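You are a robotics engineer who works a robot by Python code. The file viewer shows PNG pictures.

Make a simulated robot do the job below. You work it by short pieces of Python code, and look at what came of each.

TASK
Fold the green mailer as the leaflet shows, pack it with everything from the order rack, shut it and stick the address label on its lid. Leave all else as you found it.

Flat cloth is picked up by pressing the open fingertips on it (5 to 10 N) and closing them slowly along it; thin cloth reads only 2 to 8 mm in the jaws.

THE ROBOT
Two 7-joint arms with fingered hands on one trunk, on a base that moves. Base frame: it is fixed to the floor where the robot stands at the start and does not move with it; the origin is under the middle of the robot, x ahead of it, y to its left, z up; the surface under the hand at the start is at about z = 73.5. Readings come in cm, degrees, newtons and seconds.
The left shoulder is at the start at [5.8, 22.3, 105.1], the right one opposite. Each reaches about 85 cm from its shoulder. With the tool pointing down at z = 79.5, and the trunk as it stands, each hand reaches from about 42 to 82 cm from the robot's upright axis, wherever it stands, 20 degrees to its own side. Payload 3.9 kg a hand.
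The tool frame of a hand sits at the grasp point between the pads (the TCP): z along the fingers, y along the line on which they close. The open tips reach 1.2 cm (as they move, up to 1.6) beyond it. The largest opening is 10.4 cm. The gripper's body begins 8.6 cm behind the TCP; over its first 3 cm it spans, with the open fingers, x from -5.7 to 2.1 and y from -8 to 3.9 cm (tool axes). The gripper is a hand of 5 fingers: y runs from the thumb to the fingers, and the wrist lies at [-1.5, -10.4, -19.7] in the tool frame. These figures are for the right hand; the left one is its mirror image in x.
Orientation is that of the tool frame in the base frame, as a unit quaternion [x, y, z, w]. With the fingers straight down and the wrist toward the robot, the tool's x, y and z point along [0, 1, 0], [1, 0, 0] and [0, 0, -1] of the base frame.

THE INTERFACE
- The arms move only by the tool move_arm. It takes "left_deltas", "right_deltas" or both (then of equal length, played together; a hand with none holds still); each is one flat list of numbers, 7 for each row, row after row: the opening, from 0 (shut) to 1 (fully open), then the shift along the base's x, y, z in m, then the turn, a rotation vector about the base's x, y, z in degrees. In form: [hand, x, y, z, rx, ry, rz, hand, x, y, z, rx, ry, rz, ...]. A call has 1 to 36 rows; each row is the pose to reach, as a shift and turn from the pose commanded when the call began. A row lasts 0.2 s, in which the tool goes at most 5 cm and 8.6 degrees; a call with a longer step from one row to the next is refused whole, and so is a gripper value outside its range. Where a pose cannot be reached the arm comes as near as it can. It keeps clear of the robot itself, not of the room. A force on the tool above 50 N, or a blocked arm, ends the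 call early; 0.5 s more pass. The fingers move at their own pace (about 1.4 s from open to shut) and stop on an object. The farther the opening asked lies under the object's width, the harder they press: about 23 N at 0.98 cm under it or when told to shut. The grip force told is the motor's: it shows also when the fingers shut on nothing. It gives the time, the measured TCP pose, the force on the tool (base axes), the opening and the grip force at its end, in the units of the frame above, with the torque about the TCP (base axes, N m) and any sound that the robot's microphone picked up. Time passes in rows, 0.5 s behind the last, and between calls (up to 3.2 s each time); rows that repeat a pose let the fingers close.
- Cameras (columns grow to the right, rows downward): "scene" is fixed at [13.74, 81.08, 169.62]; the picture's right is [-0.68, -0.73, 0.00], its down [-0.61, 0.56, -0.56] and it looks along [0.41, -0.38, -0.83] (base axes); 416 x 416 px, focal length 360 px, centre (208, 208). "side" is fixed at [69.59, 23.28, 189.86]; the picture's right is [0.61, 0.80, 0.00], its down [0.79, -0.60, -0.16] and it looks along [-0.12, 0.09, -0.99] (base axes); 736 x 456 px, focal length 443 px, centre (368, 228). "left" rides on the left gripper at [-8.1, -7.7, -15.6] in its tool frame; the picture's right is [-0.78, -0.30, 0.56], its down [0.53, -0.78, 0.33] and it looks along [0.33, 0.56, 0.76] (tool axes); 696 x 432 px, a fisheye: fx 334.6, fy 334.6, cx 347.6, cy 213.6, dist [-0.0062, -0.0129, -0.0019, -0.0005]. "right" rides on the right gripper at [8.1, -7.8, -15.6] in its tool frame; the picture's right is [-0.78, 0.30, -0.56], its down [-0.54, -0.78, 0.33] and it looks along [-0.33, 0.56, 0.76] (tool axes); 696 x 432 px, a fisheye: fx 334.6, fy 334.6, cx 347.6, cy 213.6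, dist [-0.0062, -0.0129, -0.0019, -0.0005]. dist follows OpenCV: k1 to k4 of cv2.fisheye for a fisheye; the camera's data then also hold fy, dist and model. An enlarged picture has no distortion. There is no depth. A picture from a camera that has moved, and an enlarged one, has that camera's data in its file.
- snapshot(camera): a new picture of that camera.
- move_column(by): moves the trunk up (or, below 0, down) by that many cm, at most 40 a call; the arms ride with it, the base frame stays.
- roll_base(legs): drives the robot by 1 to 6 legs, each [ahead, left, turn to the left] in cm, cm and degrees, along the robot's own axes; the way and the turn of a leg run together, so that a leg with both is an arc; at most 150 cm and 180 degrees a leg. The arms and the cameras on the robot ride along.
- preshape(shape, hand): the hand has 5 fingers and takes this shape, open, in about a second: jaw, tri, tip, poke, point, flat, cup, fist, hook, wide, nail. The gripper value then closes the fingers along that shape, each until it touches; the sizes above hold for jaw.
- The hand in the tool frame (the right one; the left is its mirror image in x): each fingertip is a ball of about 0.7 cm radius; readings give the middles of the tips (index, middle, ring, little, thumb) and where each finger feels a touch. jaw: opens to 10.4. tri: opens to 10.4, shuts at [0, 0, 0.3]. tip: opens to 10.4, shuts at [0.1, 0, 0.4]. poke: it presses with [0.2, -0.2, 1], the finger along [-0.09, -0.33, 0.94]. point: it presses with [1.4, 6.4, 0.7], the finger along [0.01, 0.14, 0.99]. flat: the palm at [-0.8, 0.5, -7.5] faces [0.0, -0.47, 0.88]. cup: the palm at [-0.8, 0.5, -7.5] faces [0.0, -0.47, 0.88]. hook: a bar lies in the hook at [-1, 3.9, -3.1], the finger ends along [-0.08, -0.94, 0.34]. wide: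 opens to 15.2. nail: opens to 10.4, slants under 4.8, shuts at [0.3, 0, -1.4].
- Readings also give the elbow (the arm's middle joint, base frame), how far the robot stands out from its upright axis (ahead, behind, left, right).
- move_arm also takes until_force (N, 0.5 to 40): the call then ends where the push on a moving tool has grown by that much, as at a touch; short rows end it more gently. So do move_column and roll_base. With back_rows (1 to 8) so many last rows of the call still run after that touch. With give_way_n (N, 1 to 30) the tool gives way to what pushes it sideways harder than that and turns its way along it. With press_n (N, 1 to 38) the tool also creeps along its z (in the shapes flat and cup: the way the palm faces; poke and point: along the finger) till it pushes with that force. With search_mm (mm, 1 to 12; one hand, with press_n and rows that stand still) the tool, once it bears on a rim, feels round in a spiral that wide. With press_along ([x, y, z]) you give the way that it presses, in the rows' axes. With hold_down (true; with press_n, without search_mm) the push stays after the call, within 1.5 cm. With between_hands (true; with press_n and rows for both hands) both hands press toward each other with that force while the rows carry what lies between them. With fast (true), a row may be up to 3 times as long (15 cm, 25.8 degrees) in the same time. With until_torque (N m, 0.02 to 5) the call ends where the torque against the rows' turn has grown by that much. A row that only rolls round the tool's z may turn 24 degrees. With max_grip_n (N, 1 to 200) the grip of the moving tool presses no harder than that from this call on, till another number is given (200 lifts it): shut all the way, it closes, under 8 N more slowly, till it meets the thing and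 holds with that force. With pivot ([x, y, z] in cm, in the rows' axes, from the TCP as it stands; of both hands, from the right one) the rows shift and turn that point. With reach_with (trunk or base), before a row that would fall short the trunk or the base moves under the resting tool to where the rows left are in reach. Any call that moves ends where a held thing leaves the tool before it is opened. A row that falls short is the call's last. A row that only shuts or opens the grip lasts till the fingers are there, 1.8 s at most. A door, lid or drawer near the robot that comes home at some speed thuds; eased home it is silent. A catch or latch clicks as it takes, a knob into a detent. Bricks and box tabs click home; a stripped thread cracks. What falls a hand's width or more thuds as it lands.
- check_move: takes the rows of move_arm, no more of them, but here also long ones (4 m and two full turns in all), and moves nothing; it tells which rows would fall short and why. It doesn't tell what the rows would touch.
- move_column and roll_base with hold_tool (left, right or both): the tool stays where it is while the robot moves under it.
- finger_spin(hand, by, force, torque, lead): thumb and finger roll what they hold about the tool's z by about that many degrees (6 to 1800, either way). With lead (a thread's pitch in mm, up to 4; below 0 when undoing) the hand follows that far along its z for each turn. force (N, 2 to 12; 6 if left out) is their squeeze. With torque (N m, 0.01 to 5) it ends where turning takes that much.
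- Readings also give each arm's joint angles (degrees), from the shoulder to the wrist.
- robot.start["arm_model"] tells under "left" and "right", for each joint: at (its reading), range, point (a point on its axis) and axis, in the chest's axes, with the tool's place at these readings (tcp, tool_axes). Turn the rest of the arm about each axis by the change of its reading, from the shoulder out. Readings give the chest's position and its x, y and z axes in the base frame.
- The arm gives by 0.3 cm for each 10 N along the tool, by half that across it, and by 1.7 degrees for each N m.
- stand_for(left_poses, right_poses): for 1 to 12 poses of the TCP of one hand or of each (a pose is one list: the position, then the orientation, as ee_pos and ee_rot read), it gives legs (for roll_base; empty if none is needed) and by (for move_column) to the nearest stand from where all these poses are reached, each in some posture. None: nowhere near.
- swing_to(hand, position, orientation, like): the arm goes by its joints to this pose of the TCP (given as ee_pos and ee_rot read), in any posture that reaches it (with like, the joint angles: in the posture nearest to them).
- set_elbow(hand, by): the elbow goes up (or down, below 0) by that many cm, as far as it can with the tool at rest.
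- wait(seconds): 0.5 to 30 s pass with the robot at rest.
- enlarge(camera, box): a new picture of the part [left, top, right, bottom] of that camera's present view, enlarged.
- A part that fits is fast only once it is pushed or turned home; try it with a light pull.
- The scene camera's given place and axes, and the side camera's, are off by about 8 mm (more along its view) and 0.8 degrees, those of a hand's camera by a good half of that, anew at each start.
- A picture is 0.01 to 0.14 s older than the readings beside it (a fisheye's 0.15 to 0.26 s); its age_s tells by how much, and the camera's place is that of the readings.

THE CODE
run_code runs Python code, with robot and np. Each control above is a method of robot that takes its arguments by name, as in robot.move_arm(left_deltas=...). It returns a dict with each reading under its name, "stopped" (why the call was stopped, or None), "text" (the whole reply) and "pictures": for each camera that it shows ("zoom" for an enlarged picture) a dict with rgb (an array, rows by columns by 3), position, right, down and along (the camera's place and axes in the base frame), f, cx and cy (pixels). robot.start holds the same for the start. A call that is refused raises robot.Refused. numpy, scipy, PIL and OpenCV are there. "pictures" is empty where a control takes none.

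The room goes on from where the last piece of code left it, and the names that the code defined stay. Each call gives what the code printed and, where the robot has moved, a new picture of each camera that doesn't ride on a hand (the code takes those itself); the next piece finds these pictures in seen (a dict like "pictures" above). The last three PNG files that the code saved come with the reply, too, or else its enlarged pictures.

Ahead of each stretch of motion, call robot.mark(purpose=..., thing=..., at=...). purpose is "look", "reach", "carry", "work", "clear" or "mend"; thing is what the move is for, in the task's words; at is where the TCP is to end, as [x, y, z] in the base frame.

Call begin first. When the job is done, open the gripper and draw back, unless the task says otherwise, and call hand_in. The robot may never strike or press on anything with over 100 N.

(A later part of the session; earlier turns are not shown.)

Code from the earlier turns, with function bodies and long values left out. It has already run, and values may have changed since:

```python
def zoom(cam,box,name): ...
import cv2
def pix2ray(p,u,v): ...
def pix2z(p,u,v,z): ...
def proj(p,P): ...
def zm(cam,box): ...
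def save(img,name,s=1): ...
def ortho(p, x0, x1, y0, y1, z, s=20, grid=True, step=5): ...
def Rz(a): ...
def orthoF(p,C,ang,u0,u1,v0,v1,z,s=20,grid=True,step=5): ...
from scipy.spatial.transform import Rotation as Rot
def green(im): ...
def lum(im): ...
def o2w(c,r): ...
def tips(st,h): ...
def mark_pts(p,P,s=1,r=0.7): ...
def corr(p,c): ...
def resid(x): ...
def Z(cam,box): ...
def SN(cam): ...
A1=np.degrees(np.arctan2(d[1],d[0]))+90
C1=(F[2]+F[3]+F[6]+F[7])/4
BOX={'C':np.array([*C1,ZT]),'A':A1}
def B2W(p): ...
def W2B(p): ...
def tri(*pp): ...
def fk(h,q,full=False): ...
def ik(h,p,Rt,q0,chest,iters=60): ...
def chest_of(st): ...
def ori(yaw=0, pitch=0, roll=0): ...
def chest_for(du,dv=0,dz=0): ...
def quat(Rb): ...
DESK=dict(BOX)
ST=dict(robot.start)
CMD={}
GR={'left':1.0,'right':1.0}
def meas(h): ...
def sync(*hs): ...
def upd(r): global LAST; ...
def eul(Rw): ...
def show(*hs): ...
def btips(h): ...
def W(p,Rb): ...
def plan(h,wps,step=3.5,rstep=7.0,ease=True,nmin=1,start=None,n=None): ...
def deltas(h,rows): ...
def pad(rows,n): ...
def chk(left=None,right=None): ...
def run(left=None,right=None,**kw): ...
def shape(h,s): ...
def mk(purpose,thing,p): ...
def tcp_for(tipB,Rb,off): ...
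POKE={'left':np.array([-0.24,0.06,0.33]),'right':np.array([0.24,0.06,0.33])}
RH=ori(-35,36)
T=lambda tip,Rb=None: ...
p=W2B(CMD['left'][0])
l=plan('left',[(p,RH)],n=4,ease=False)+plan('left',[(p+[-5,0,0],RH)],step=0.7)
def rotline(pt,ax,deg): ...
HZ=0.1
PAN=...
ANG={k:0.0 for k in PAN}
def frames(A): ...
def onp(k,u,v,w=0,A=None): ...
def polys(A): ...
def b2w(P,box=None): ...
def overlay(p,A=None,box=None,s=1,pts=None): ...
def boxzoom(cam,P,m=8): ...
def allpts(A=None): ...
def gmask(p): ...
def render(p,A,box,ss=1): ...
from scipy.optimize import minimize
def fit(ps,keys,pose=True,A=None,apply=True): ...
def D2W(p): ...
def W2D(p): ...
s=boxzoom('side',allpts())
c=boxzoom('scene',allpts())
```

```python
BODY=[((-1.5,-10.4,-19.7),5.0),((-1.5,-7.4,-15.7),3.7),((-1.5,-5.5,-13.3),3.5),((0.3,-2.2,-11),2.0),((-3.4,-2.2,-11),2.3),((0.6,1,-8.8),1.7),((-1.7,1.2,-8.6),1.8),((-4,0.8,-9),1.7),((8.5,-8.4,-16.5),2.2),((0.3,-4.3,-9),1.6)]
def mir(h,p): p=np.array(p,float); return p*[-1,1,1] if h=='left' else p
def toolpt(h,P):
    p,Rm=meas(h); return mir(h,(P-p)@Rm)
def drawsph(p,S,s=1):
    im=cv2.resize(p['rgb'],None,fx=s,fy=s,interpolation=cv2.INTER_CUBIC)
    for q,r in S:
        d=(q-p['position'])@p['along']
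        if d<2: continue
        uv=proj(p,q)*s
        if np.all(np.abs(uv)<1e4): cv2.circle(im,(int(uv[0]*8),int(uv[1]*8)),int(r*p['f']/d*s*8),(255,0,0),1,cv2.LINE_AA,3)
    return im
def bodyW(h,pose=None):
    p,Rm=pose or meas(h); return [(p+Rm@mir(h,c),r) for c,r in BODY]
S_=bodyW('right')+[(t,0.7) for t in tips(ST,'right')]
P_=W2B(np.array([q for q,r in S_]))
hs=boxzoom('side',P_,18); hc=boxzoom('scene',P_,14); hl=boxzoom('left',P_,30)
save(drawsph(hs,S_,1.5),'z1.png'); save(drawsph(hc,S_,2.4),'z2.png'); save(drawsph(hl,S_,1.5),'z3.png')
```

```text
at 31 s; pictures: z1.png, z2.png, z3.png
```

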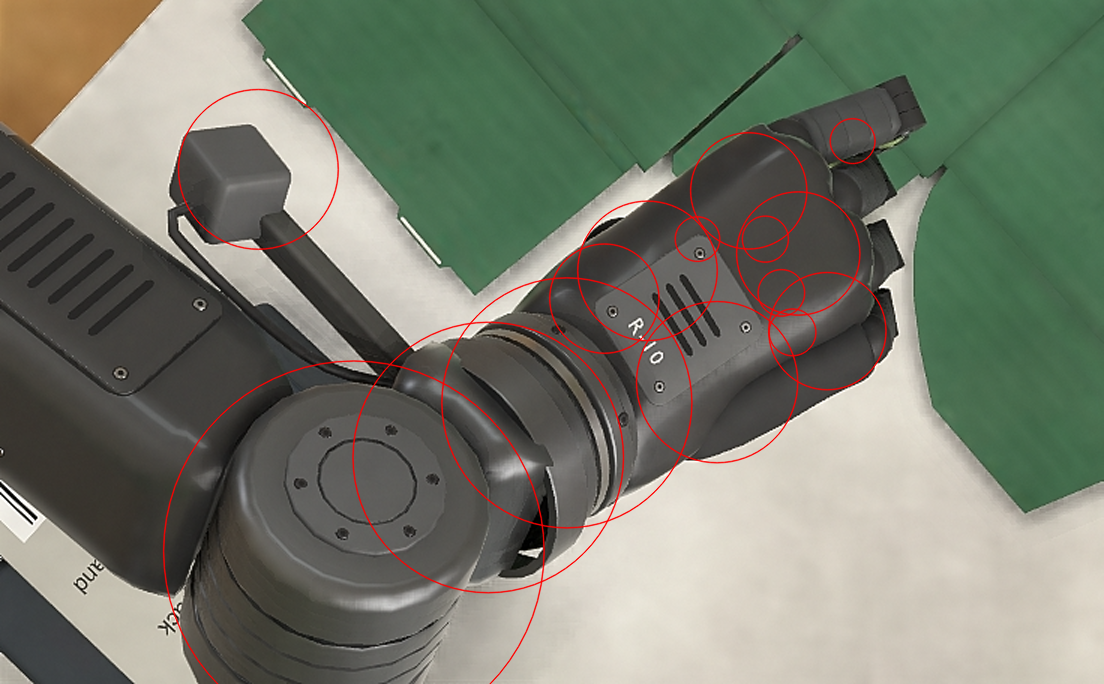

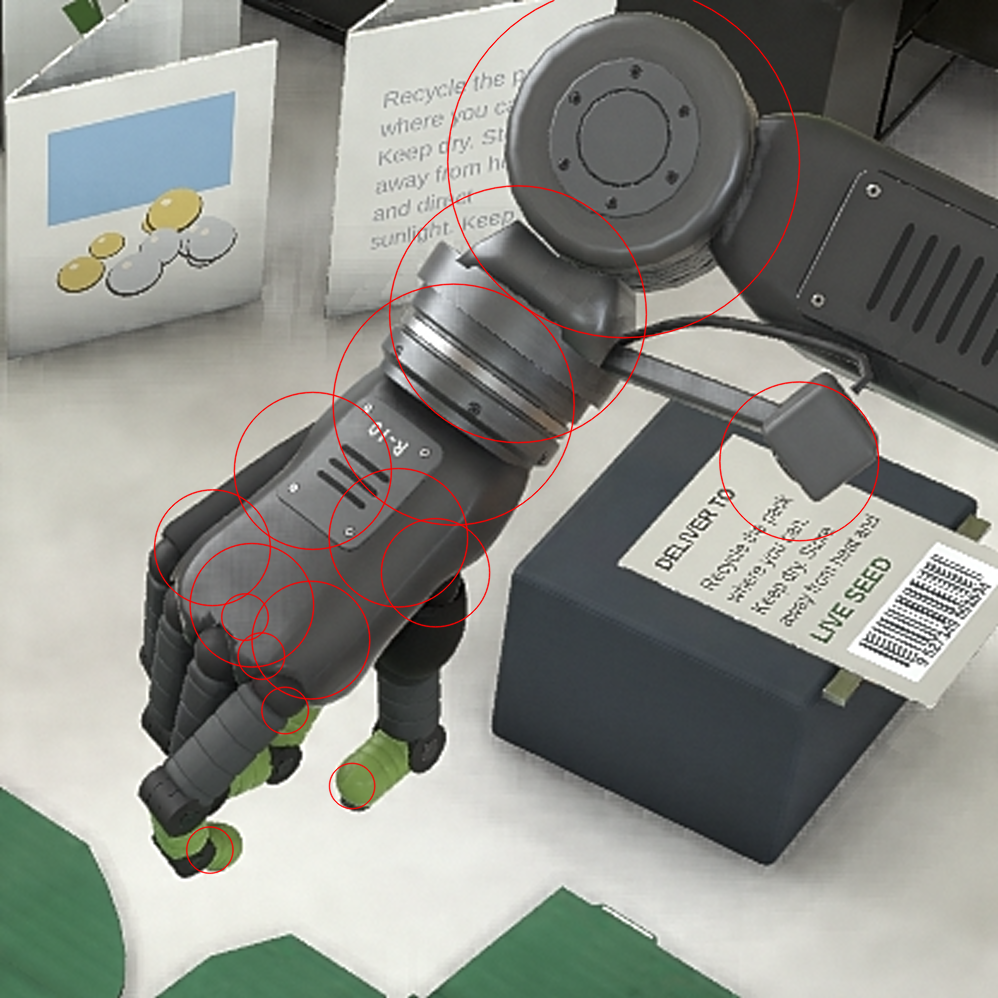

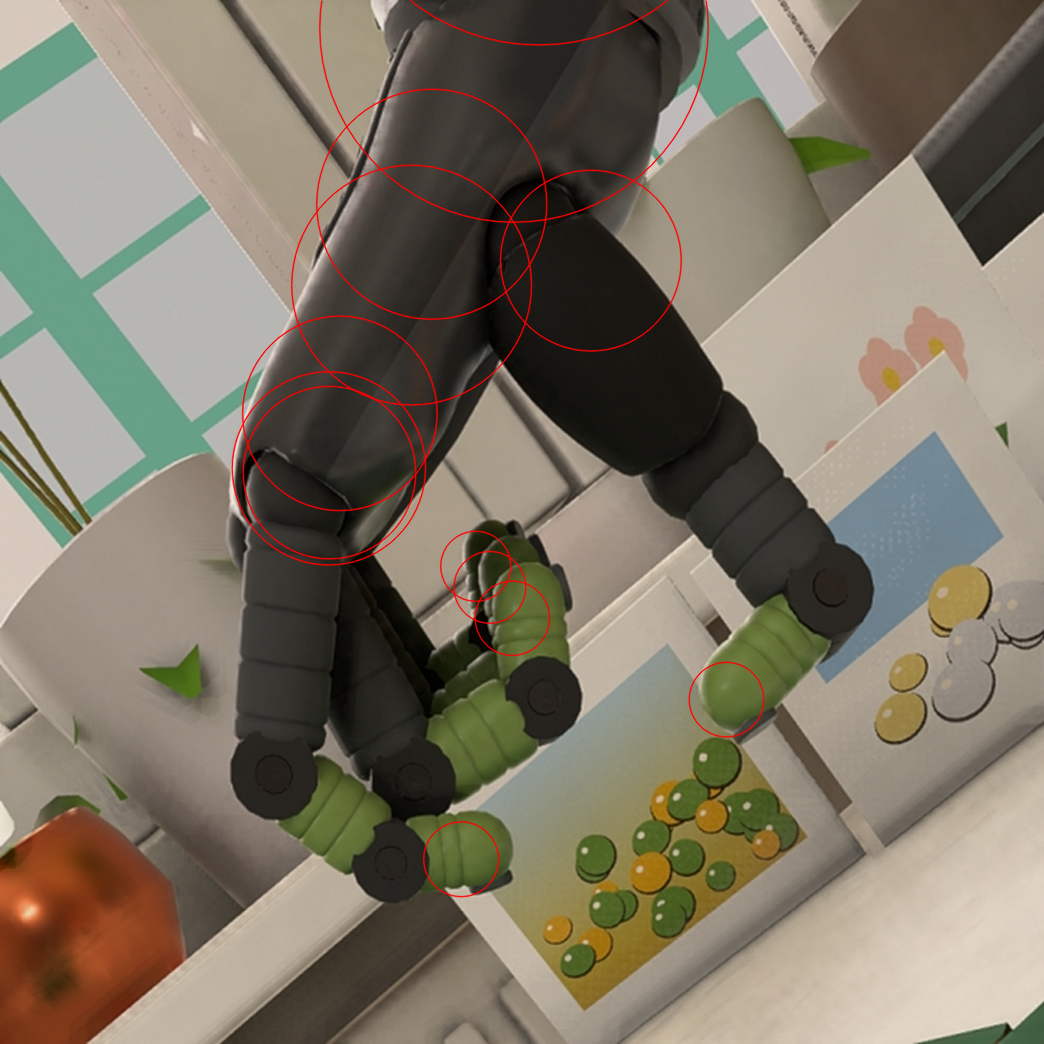

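```python
def on_tool_plane(p,uv,h,x):
    o,Rm=meas(h); d=pix2ray(p,*uv); o2=mir(h,(p['position']-o)@Rm); d2=mir(h,d@Rm); return o2+d2*(x-o2[0])/d2[0]
for nm,uv,x in [('iMCP',(295,490),1.8),('iPIP',(273,775),1.7),('iDIP',(391,863),1.1),('itip',(476,848),0.1),('mPIP',(414,780),-0.1),('mDIP',(543,695),-0.1),('mtip',(525,600),-0.9),('tbase',(545,230),0.5),('tMCP',(690,450),0.5),('tIP',(830,587),1.0),('ttip',(735,690),0.2),('tnail',(738,738),0.2),('inail',(511,878),0.1)]:
    print(nm,on_tool_plane(hl,np.array(uv)/1.5,'right',x).round(1))
```

```text
iMCP [ 1.8  2.5 -7.8]
iPIP [ 1.7  5.2 -4.1]
iDIP [ 1.1  4.1 -1.9]
itip [ 0.1  2.5 -1.4]
mPIP [-0.1  2.8 -3. ]
mDIP [-0.1 -0.  -3.2]
mtip [-0.9 -0.8 -4.8]
tbase [ 0.5 -3.7 -9.7]
tMCP [ 0.5 -4.4 -5.5]
tIP [ 1.  -5.4 -2.2]
ttip [ 0.2 -3.2 -1.5]
tnail [ 0.2 -2.9 -0.7]
inail [ 0.1  2.2 -0.6]
at 31 s; pictures: none, as the robot has not moved
```

```python
OBS={'desk':([-17.5,-75,-3],[43,90,0]),'disp':([-11.3,-42,0],[2.8,-29.4,8.6]),'rack':([-17.5,28.3,0],[-2.8,68,3.5]),'monitor':([27,25,15],[36,80,60]),'cards':([14,-60,0],[40,-24,14])}
def dist_obs(q):
    d=W2D(q); out={}
    for k,(lo,hi) in OBS.items(): out[k]=np.linalg.norm(np.maximum(0,np.maximum(np.array(lo)-d,d-np.array(hi))))
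    n=np.array([-26,15.3])/np.hypot(26,15.3); a=max(0,(d[0]+1.7)*n[0]+d[2]*n[1],d[2]-26.5,d[0]-18); out['leaflet']=np.hypot(a,max(0,27.1-d[1],d[1]-69))
    return out
def clear(left=None,right=None,verbose=True):
    n=max(len(left or []),len(right or [])); ch=chest_of(ST); res={}; SS={}
    for h,rows in (('left',left),('right',right)):
        rows=pad(rows or [(*CMD[h],0)],n); q=np.array(ST[h+'_joint angles']); SS[h]=[]; worst=0
        for i,(p,Rm,g) in enumerate(rows):
            q,ep,er,pts=ik(h,p,Rm,q,ch,25); worst=max(worst,ep)
            S=bodyW(h,(p,Rm))+[(pts[3]+(pts[5]-pts[3])*t,r) for t,r in ((0,6.5),(.25,5),(.5,4.8),(.75,4.6))]
            SS[h].append(S)
            for j,(c,r) in enumerate(S):
                for k,d in dist_obs(c).items():
                    if (h,k) not in res or d-r<res[(h,k)][0]: res[(h,k)]=(round(float(d-r),1),i,j)
        if verbose: print(h,'end q',q.round(),'elbow D',W2D(pts[3]).round(),'ikerr',round(worst,1))
    m=min((round(float(np.linalg.norm(a-b)-ra-rb),1),i,j,k) for i in range(n) for j,(a,ra) in enumerate(SS['left'][i]) for k,(b,rb) in enumerate(SS['right'][i]))
    print('near:',{k:v for k,v in res.items() if v[0]<4},'arms',m)
THUMB=np.array([0.18,-3.02,-1.44])
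RH=ori(-78,27); T=lambda tip,Rb=None:tcp_for(tip,RH if Rb is None else Rb,POKE['left'])
RF=ori(20,30); TT=lambda tip,Rb=None:tcp_for(tip,RF if Rb is None else Rb,THUMB)
p=W2B(CMD['left'][0])
l=plan('left',[(p+[0.5,0,2.2],ori(-33,35)),(T([-1,2.5,3.6]),ori(-70,28)),(T([1.5,3,1.6]),RH)],step=2.5,rstep=6)
rr_=plan('right',[([2,-15,10],ori(65,15)),(TT([-14,-10,6]),ori(30,26)),(TT([-16,-7.5,1]),RF),(TT([-15,-7,-1.0]),RF)],step=3.2,rstep=6)
clear(l,rr_); chk(l,rr_)
```

```text
left end q [ 100.   18. -133.   54.   21.   50.   68.] elbow D [-28.  31.  30.] ikerr 0.0
right end q [ 17.  23. -43. 125. -20. -60.  43.] elbow D [-54. -34.   1.] ikerr 0.0
near: {} arms (16.2, 7, 5, 5)
check: every row is in reach
left fingertips at the last pose, as now bent (base frame): [[59.4, 32.3, 74.4], [59.8, 35.2, 78.7], [61.2, 36.3, 79.3], [62.2, 37.1, 79.9], [58.5, 34.5, 78.2]]
right fingertips at the last pose, as now bent (base frame): [[48.8, 23.4, 75.5], [45.1, 20.7, 76.7], [45.1, 18.9, 77.3], [45.2, 17.8, 77.8], [44.1, 21.3, 72.6]]
at 31 s; pictures: scene, side
```

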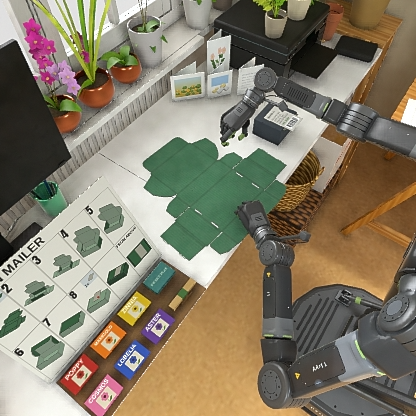

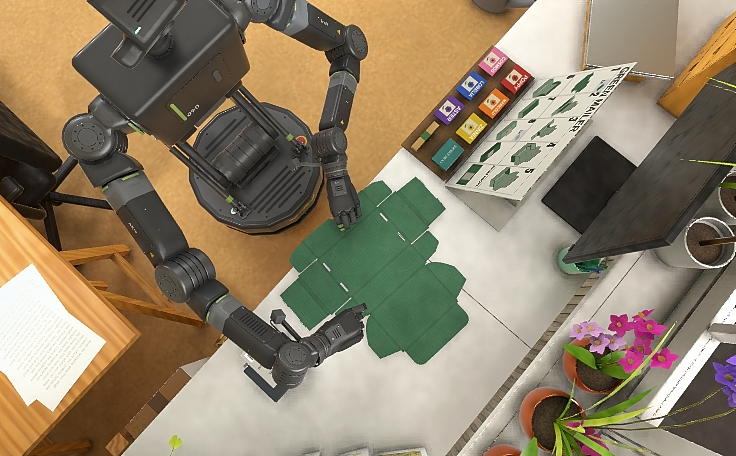

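```python
mk('reach','front wall of the green mailer',TT([-15,-7,-1.0]))
run(l,rr_)
r=run(plan('left',[(T([1.5,3,0.3]),RH)],step=0.25,ease=False),until_force=6); show(); print(btips('left')[0],btips('right')[[0,4]])
def look(cams=('side','scene'),A=None,ov=True,P=None,m=8):
    out=[]
    for i,cm in enumerate(cams):
        p=boxzoom(cm,allpts(A) if P is None else P,m); out.append(p); sc={'side':1.4,'scene':2.2}.get(cm,1.4)
        save(overlay(p,A,s=sc) if ov else cv2.resize(p['rgb'],None,fx=sc,fy=sc,interpolation=cv2.INTER_CUBIC),'z%d.png'%(i+1))
    return out
ps=look(('side','scene')); save(overlay(Z('right',[150,130,470,400]),s=1.4),'z3.png')
```

```text
t 36.8 stopped: stopped in row 4 (left hand): the force on the tool changed by as much as was asked; the commanded pose now lies on the row's line, as far along as the tool got {'left_touch': [[-0.22, -0.19, 0.79], None, None, None, None], "left joints allow a turn about the tool's z of": [30.0, -30.0], 'stopped in row 4 (left hand)': "the force on the tool changed by as much as was asked; the commanded pose now lies on the row's line, as far along as the tool got"}
left B [1.37 3.06 1.16] ypr [-77.8  26.   -0.4] F [ 0.  -0.7  2.1] w 0.01 gf 0.1 q [ 74  23 -71  55 128 -56 -79]
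right B [-11.67  -5.99  -0.73] ypr [20.1 29.8  0. ] F [-0.2 -0.2  0.3] w 4.32 gf 0.0 q [ 15  20 -41 125 -19 -59  39]
[1.16962714 2.8085976  0.95840209] [[-10.03946573  -5.3195202    1.85443371]
 [-14.86230727  -6.96744302  -0.97937113]]
at 37 s; pictures: scene, side, z1.png, z2.png, z3.png
```

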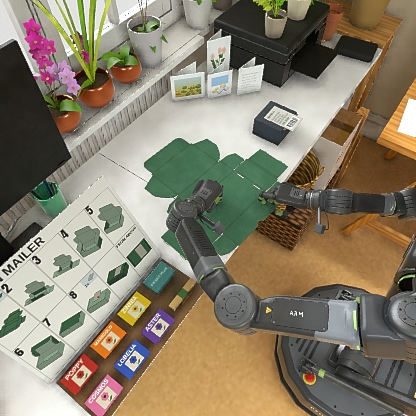

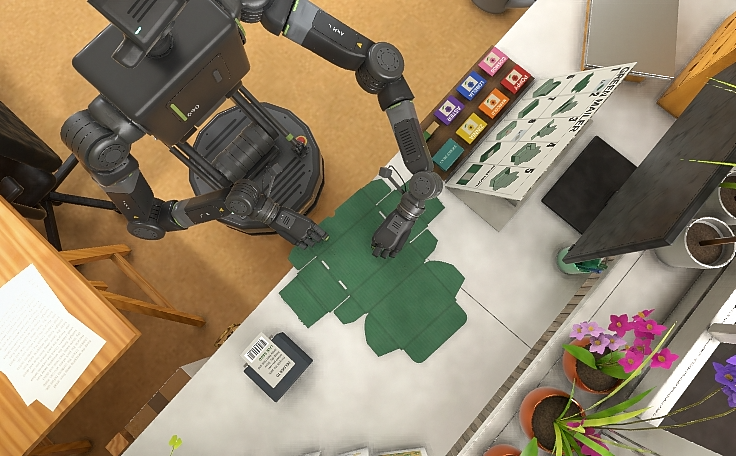

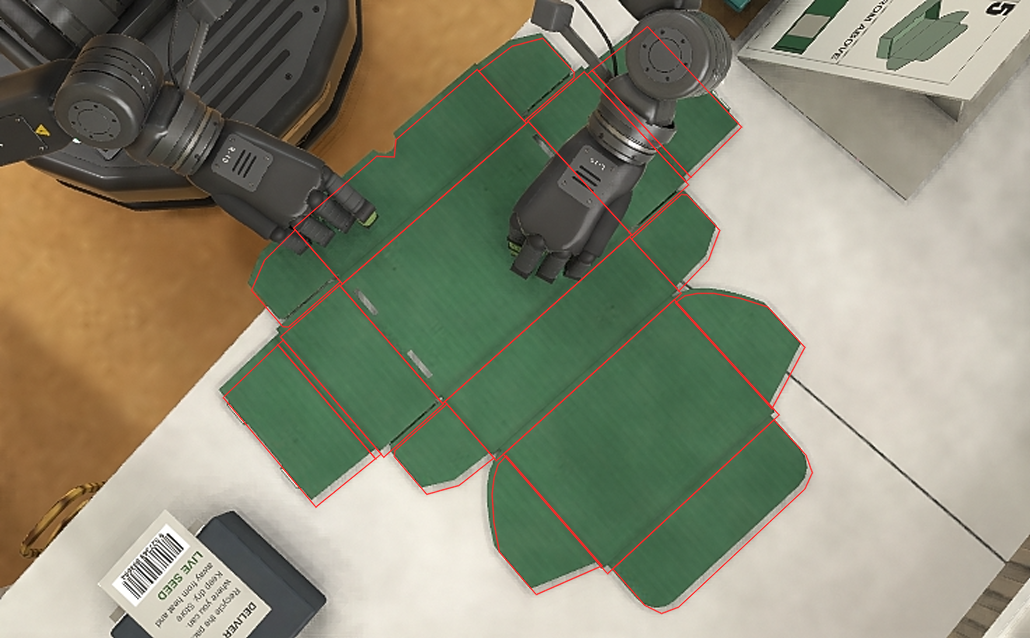

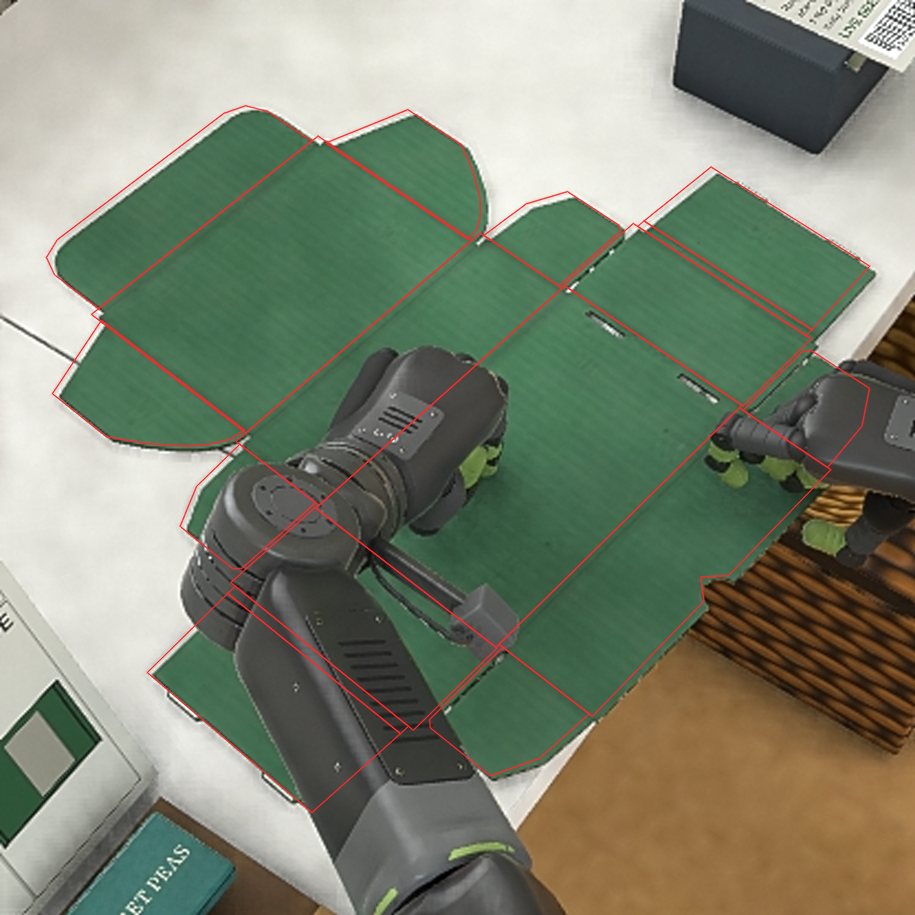

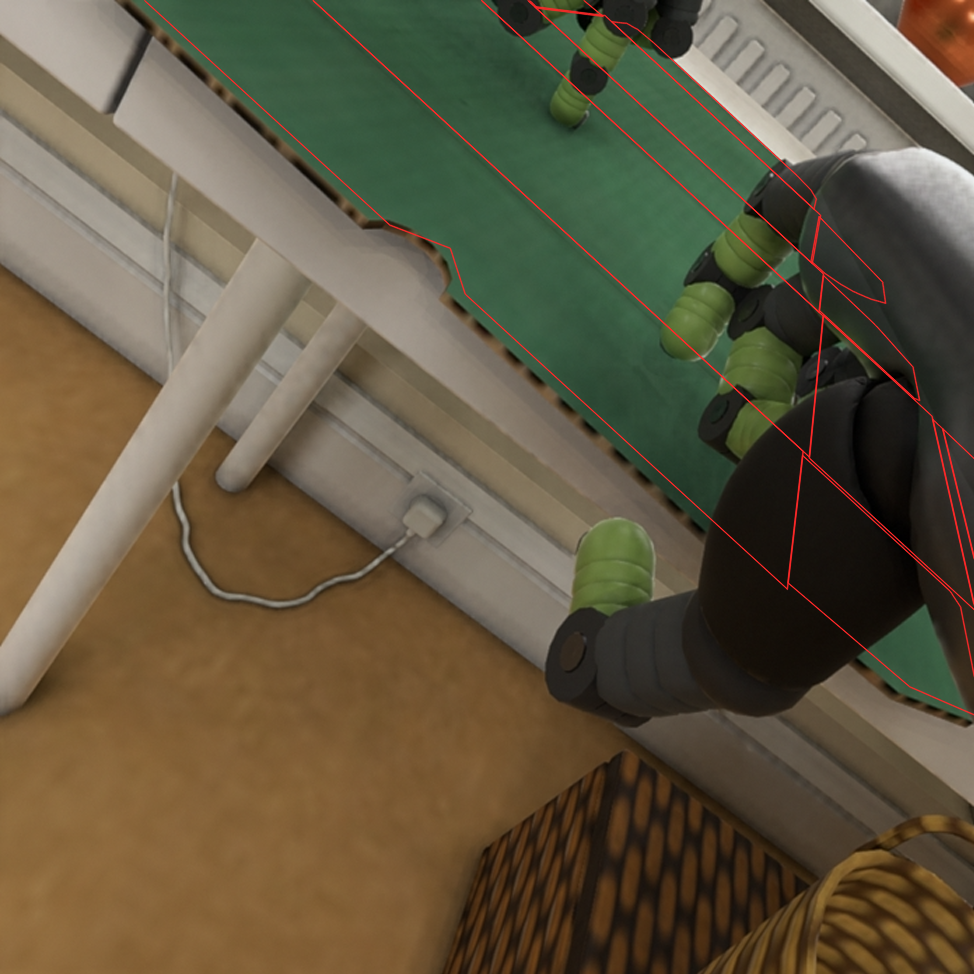

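```python
fit(ps,[])
def hold(h,n=8):
    rows=[(*CMD[h],GR[h])]*3
    return run(**{h:rows},press_n=n,press_along=[0,0,-1],hold_down=True)
mk('work','front wall of the green mailer',TT([-5.3,-7,5]))
hold('left',8); show('left')
def arcF(th,r=5.25,v=-7,w=-0.8): return onp('front',-6.68-r,v,w,{'front':th})
wps=[(TT([-12.1,-7,-0.95]),RF)]+[(TT(arcF(t)),RF) for t in range(10,116,15)]
rows=plan('right',wps,step=1.0); rows=pad(rows,len(rows)+2)
r=run(right=rows); show(); print(btips('right')[[0,4]])
ANG['front']=115
ps=look(('side','scene')); save(overlay(Z('left',[300,100,696,432]),s=1.4),'z3.png')
```

```text
box in desk frame [-6.63 -0.75  0.  ] -7.2 {}
t 37.6 stopped: None {'left_mean force': [-0.25, 0.88, 5.22], 'left_still pressing with': 8, 'left_touch': [[-0.41, 0.31, 0.96], None, None, None, None], 'right_mean force': [0.27, -0.24, 0.2], "left joints allow a turn about the tool's z of": [30.0, -30.0]}
left B [1.89 3.05 1.12] ypr [-77.4  26.2  -0.3] F [-0.2  1.4  7.5] w 0.01 gf 0.1 q [ 74  23 -71  55 128 -56 -79]
t 41.5 stopped: None {'left_mean force': [4.82, 2.95, 10.05], 'left_still pressing with': 8, 'left_touch': [[-0.48, 0.06, 0.95], None, None, None, None], 'right_mean force': [-5.15, -5.75, -3.74], 'right_touch': [None, None, None, None, [0.19, -2.37, -1.62]], "right joints allow a turn about the tool's z of": [50.0, -270.0]}
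left B [2.08 3.26 2.4 ] ypr [-77.1  26.4  -0.1] F [4.  3.  8.7] w 0.01 gf 0.1 q [ 75  24 -70  57 128 -56 -78]
right B [-1.89 -6.11  5.56] ypr [20.1 30.  -0. ] F [-5.7 -5.4 -3.4] w 4.34 gf 0.1 q [ 32  18 -36 117  -4 -64  33]
[[-0.27618754 -5.44348927  8.15144325]
 [-4.94764158 -7.12276395  5.38938718]]
at 42 s; pictures: scene, side, z1.png, z2.png, z3.png
```

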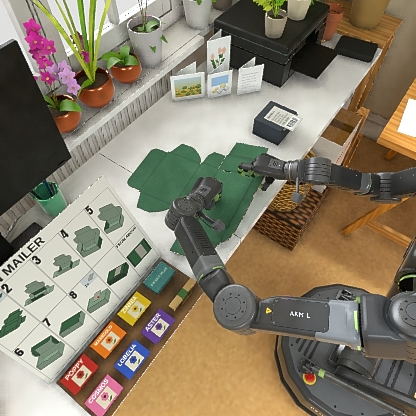

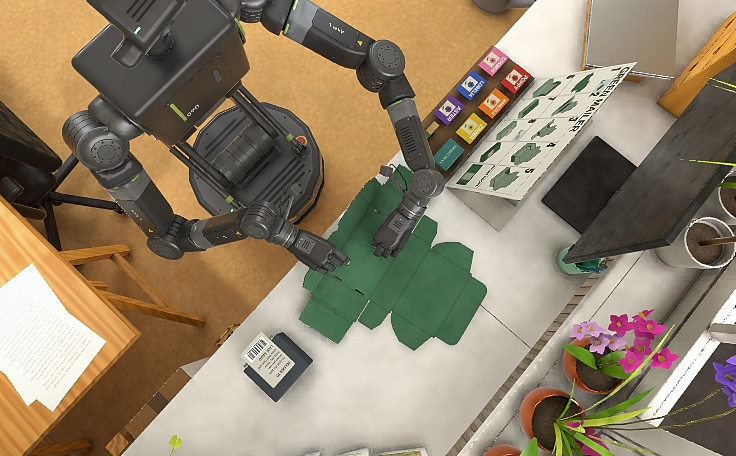

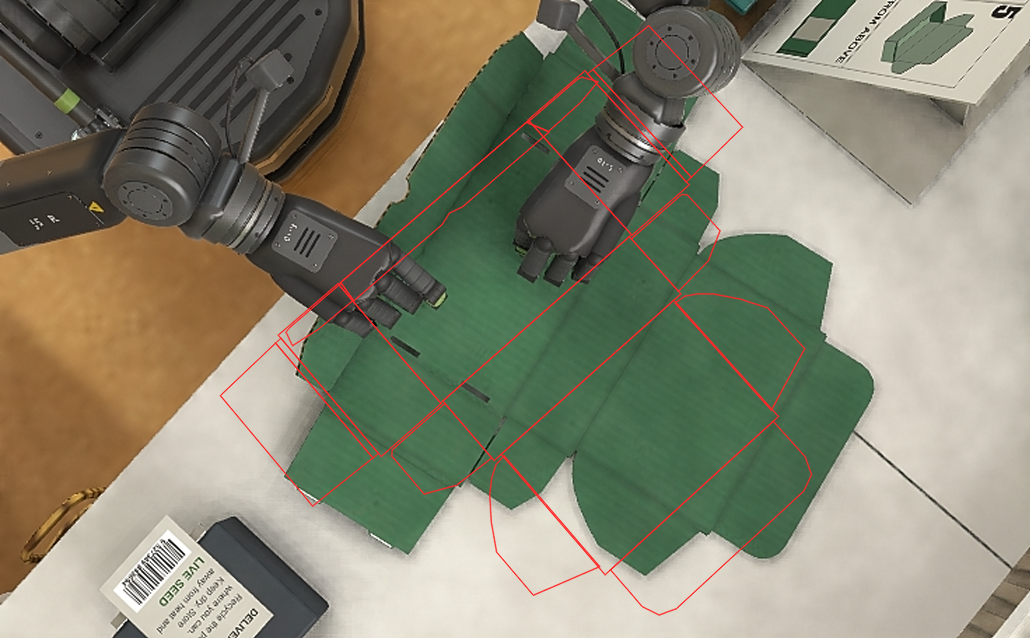

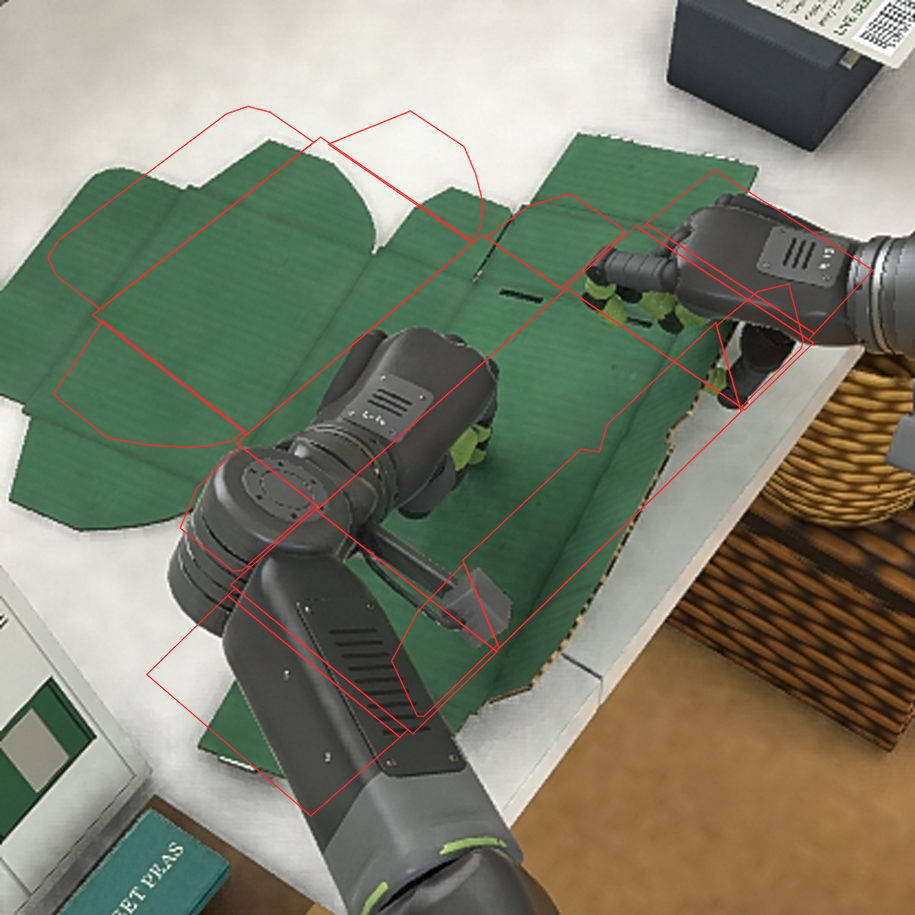

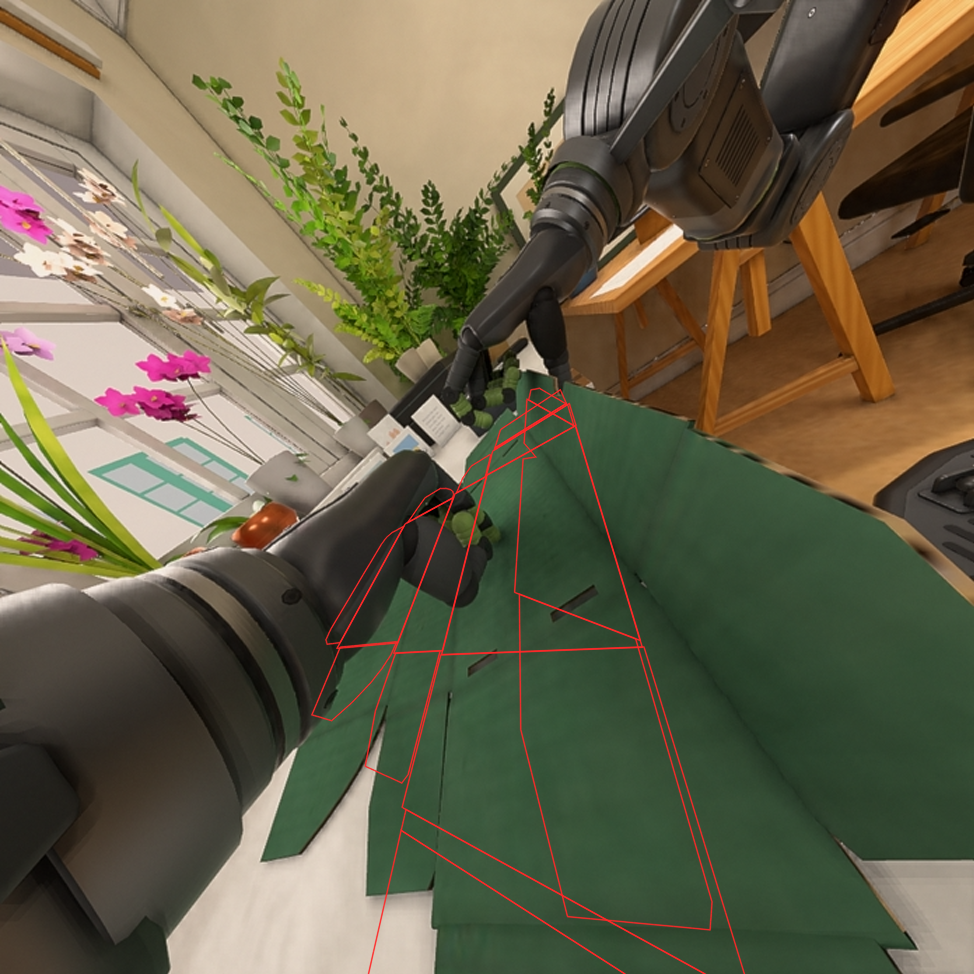

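```python
a=Z('side',[270,150,510,390]); b=Z('scene',[120,130,290,290]); c=Z('right',[0,0,500,432])
save(a['rgb'],'z1.png',1.6); save(b['rgb'],'z2.png',2.4); save(c['rgb'],'z3.png',1.6)
```

```text
at 42 s; pictures: z1.png, z2.png, z3.png
```

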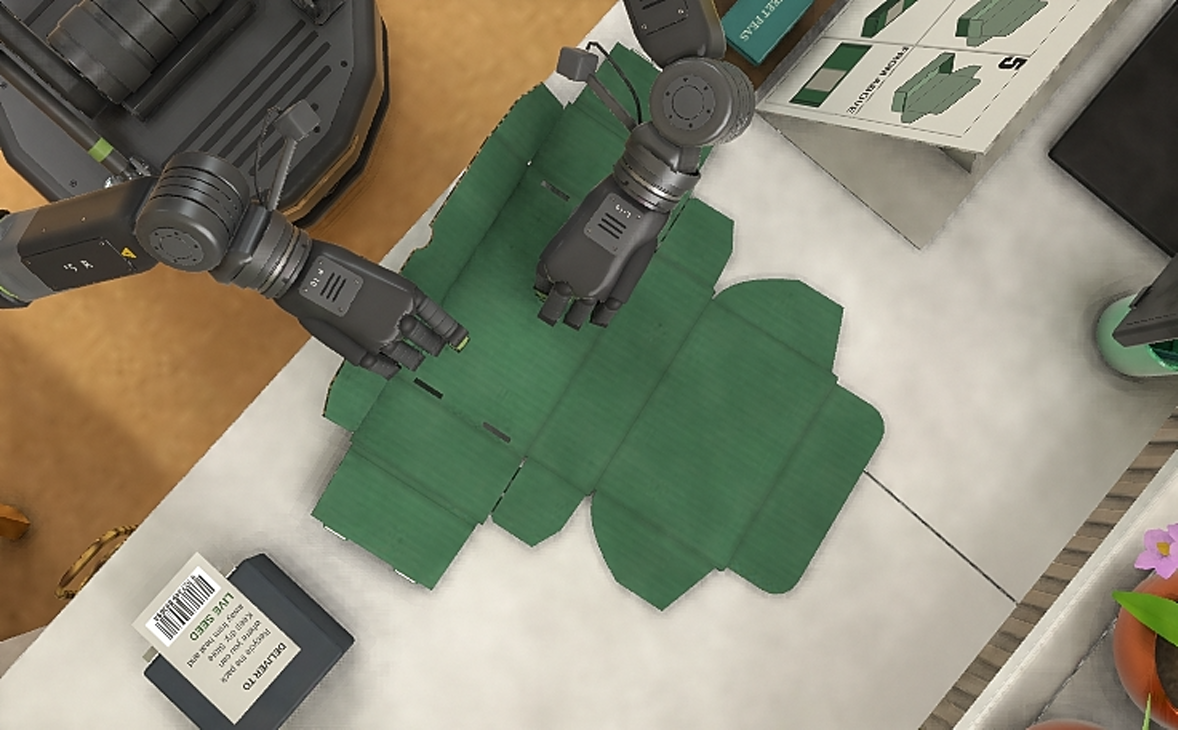

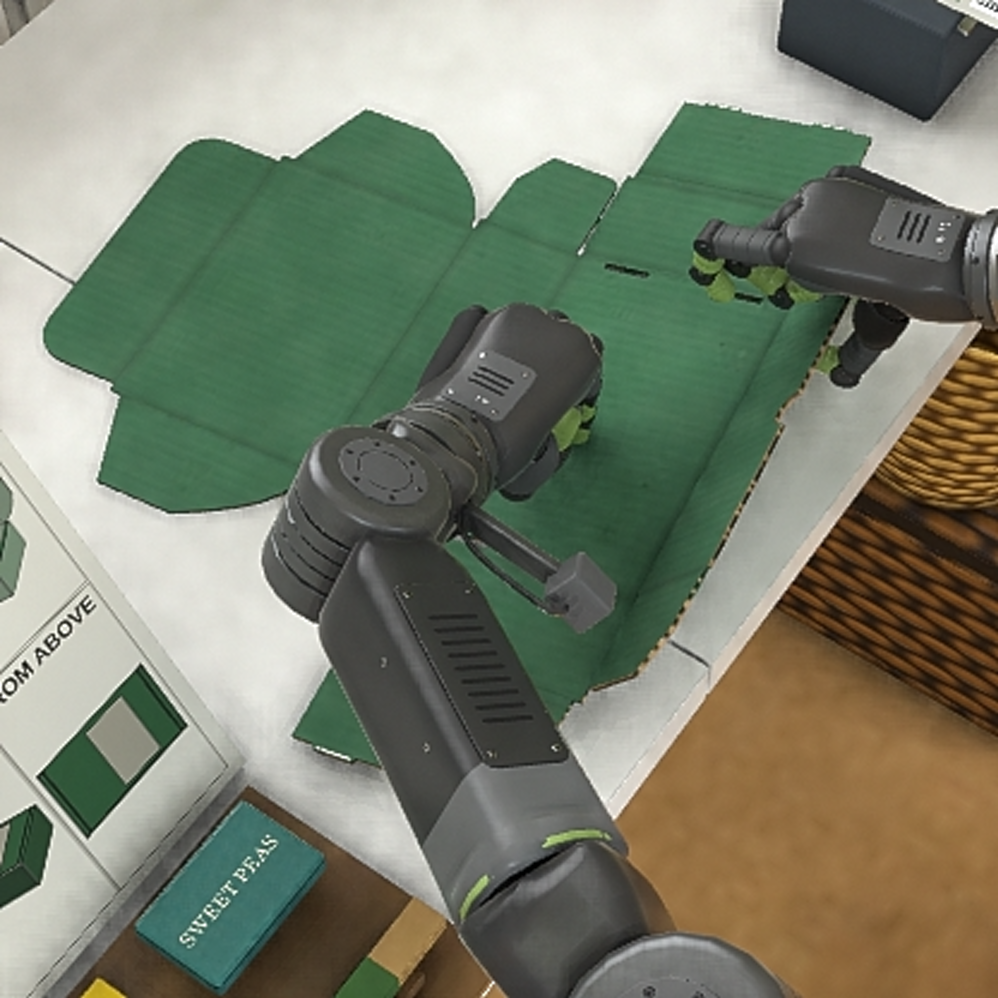

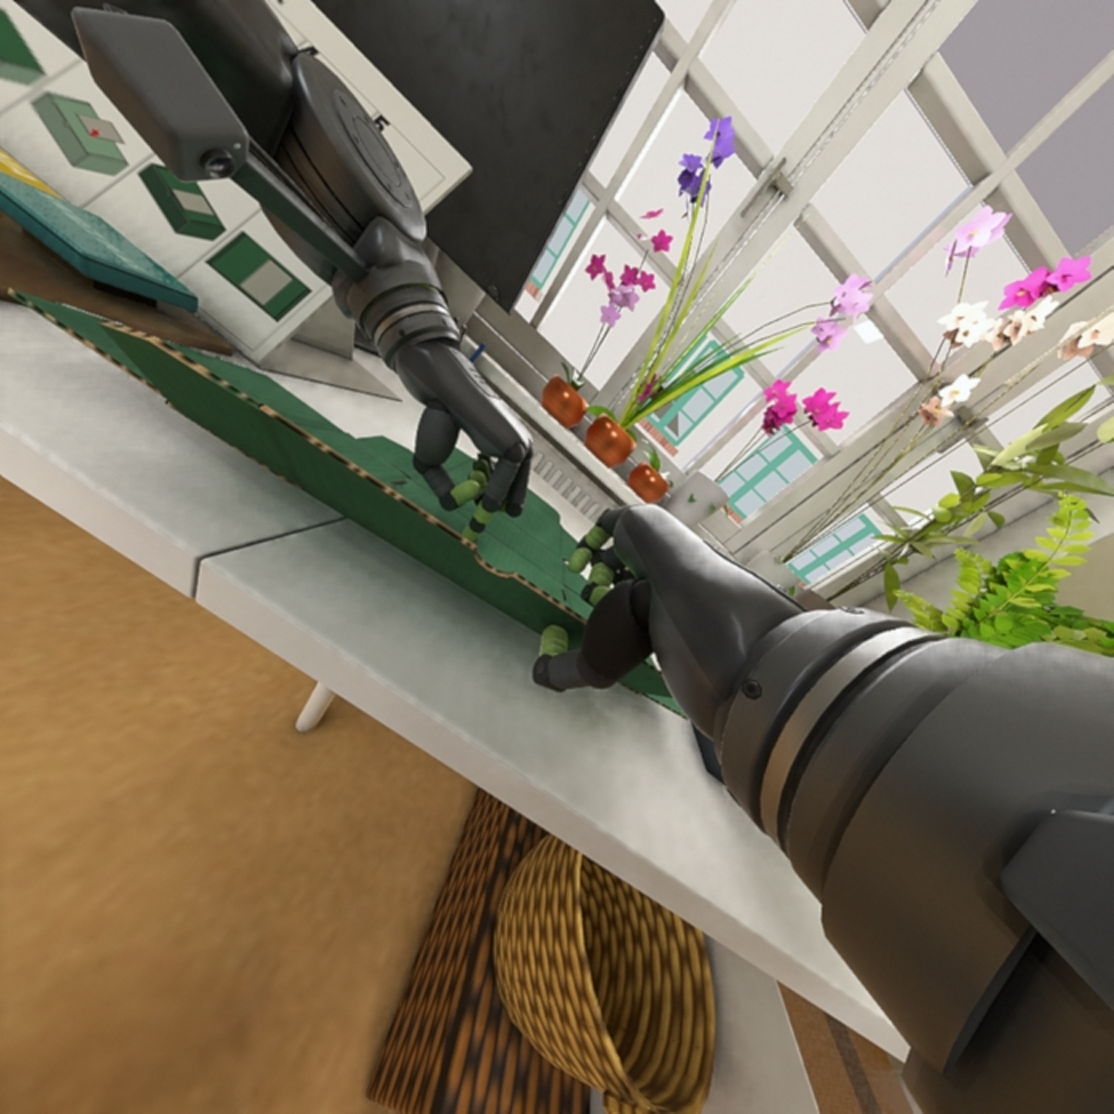

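```python
p=W2B(CMD['right'][0]); d=Rz(15)@np.array([-1.,0,0])
mk('mend','front wall of the green mailer: ease off',p+d*7+[0,0,-1])
r=run(right=plan('right',[(p+d*3.5+[0,0,-1.2],RF),(p+d*7+[0,0,-1.0],RF)],step=1.0)); show()
BOX['C']=D2W([-5.6,-0.6,0]); BOX['A']=DESK['A']+12; ANG['front']=30
ps=[boxzoom('side',allpts(),14),boxzoom('scene',allpts(),10),Z('right',[0,0,500,432])]
fit(ps[:2],['front','back'])
for i,(p_,s_) in enumerate(zip(ps,(1.4,2.2,1.4))): save(overlay(p_,s=s_),'z%d.png'%(i+1))
```

```text
t 43.9 stopped: None {'left_still pressing with': 8, 'left_touch': [[-0.39, 0.15, 1.04], None, None, None, None], "right joints allow a turn about the tool's z of": [50.0, -310.0]}
left B [1.95 3.09 1.08] ypr [-77.3  26.3  -0.3] F [-2.4  0.1  5.4] w 0.01 gf 0.0 q [ 74  23 -70  55 128 -56 -79]
right B [-8.63 -7.72  4.66] ypr [19.9 29.9 -0. ] F [ 0.   0.1 -0.1] w 4.32 gf 0.1 q [ 22  21 -36 129  -9 -67  35]
box in desk frame [-4.82 -0.93  0.  ] 11.3 {'front': 27, 'back': 0}
at 44 s; pictures: scene, side, z1.png, z2.png, z3.png
```

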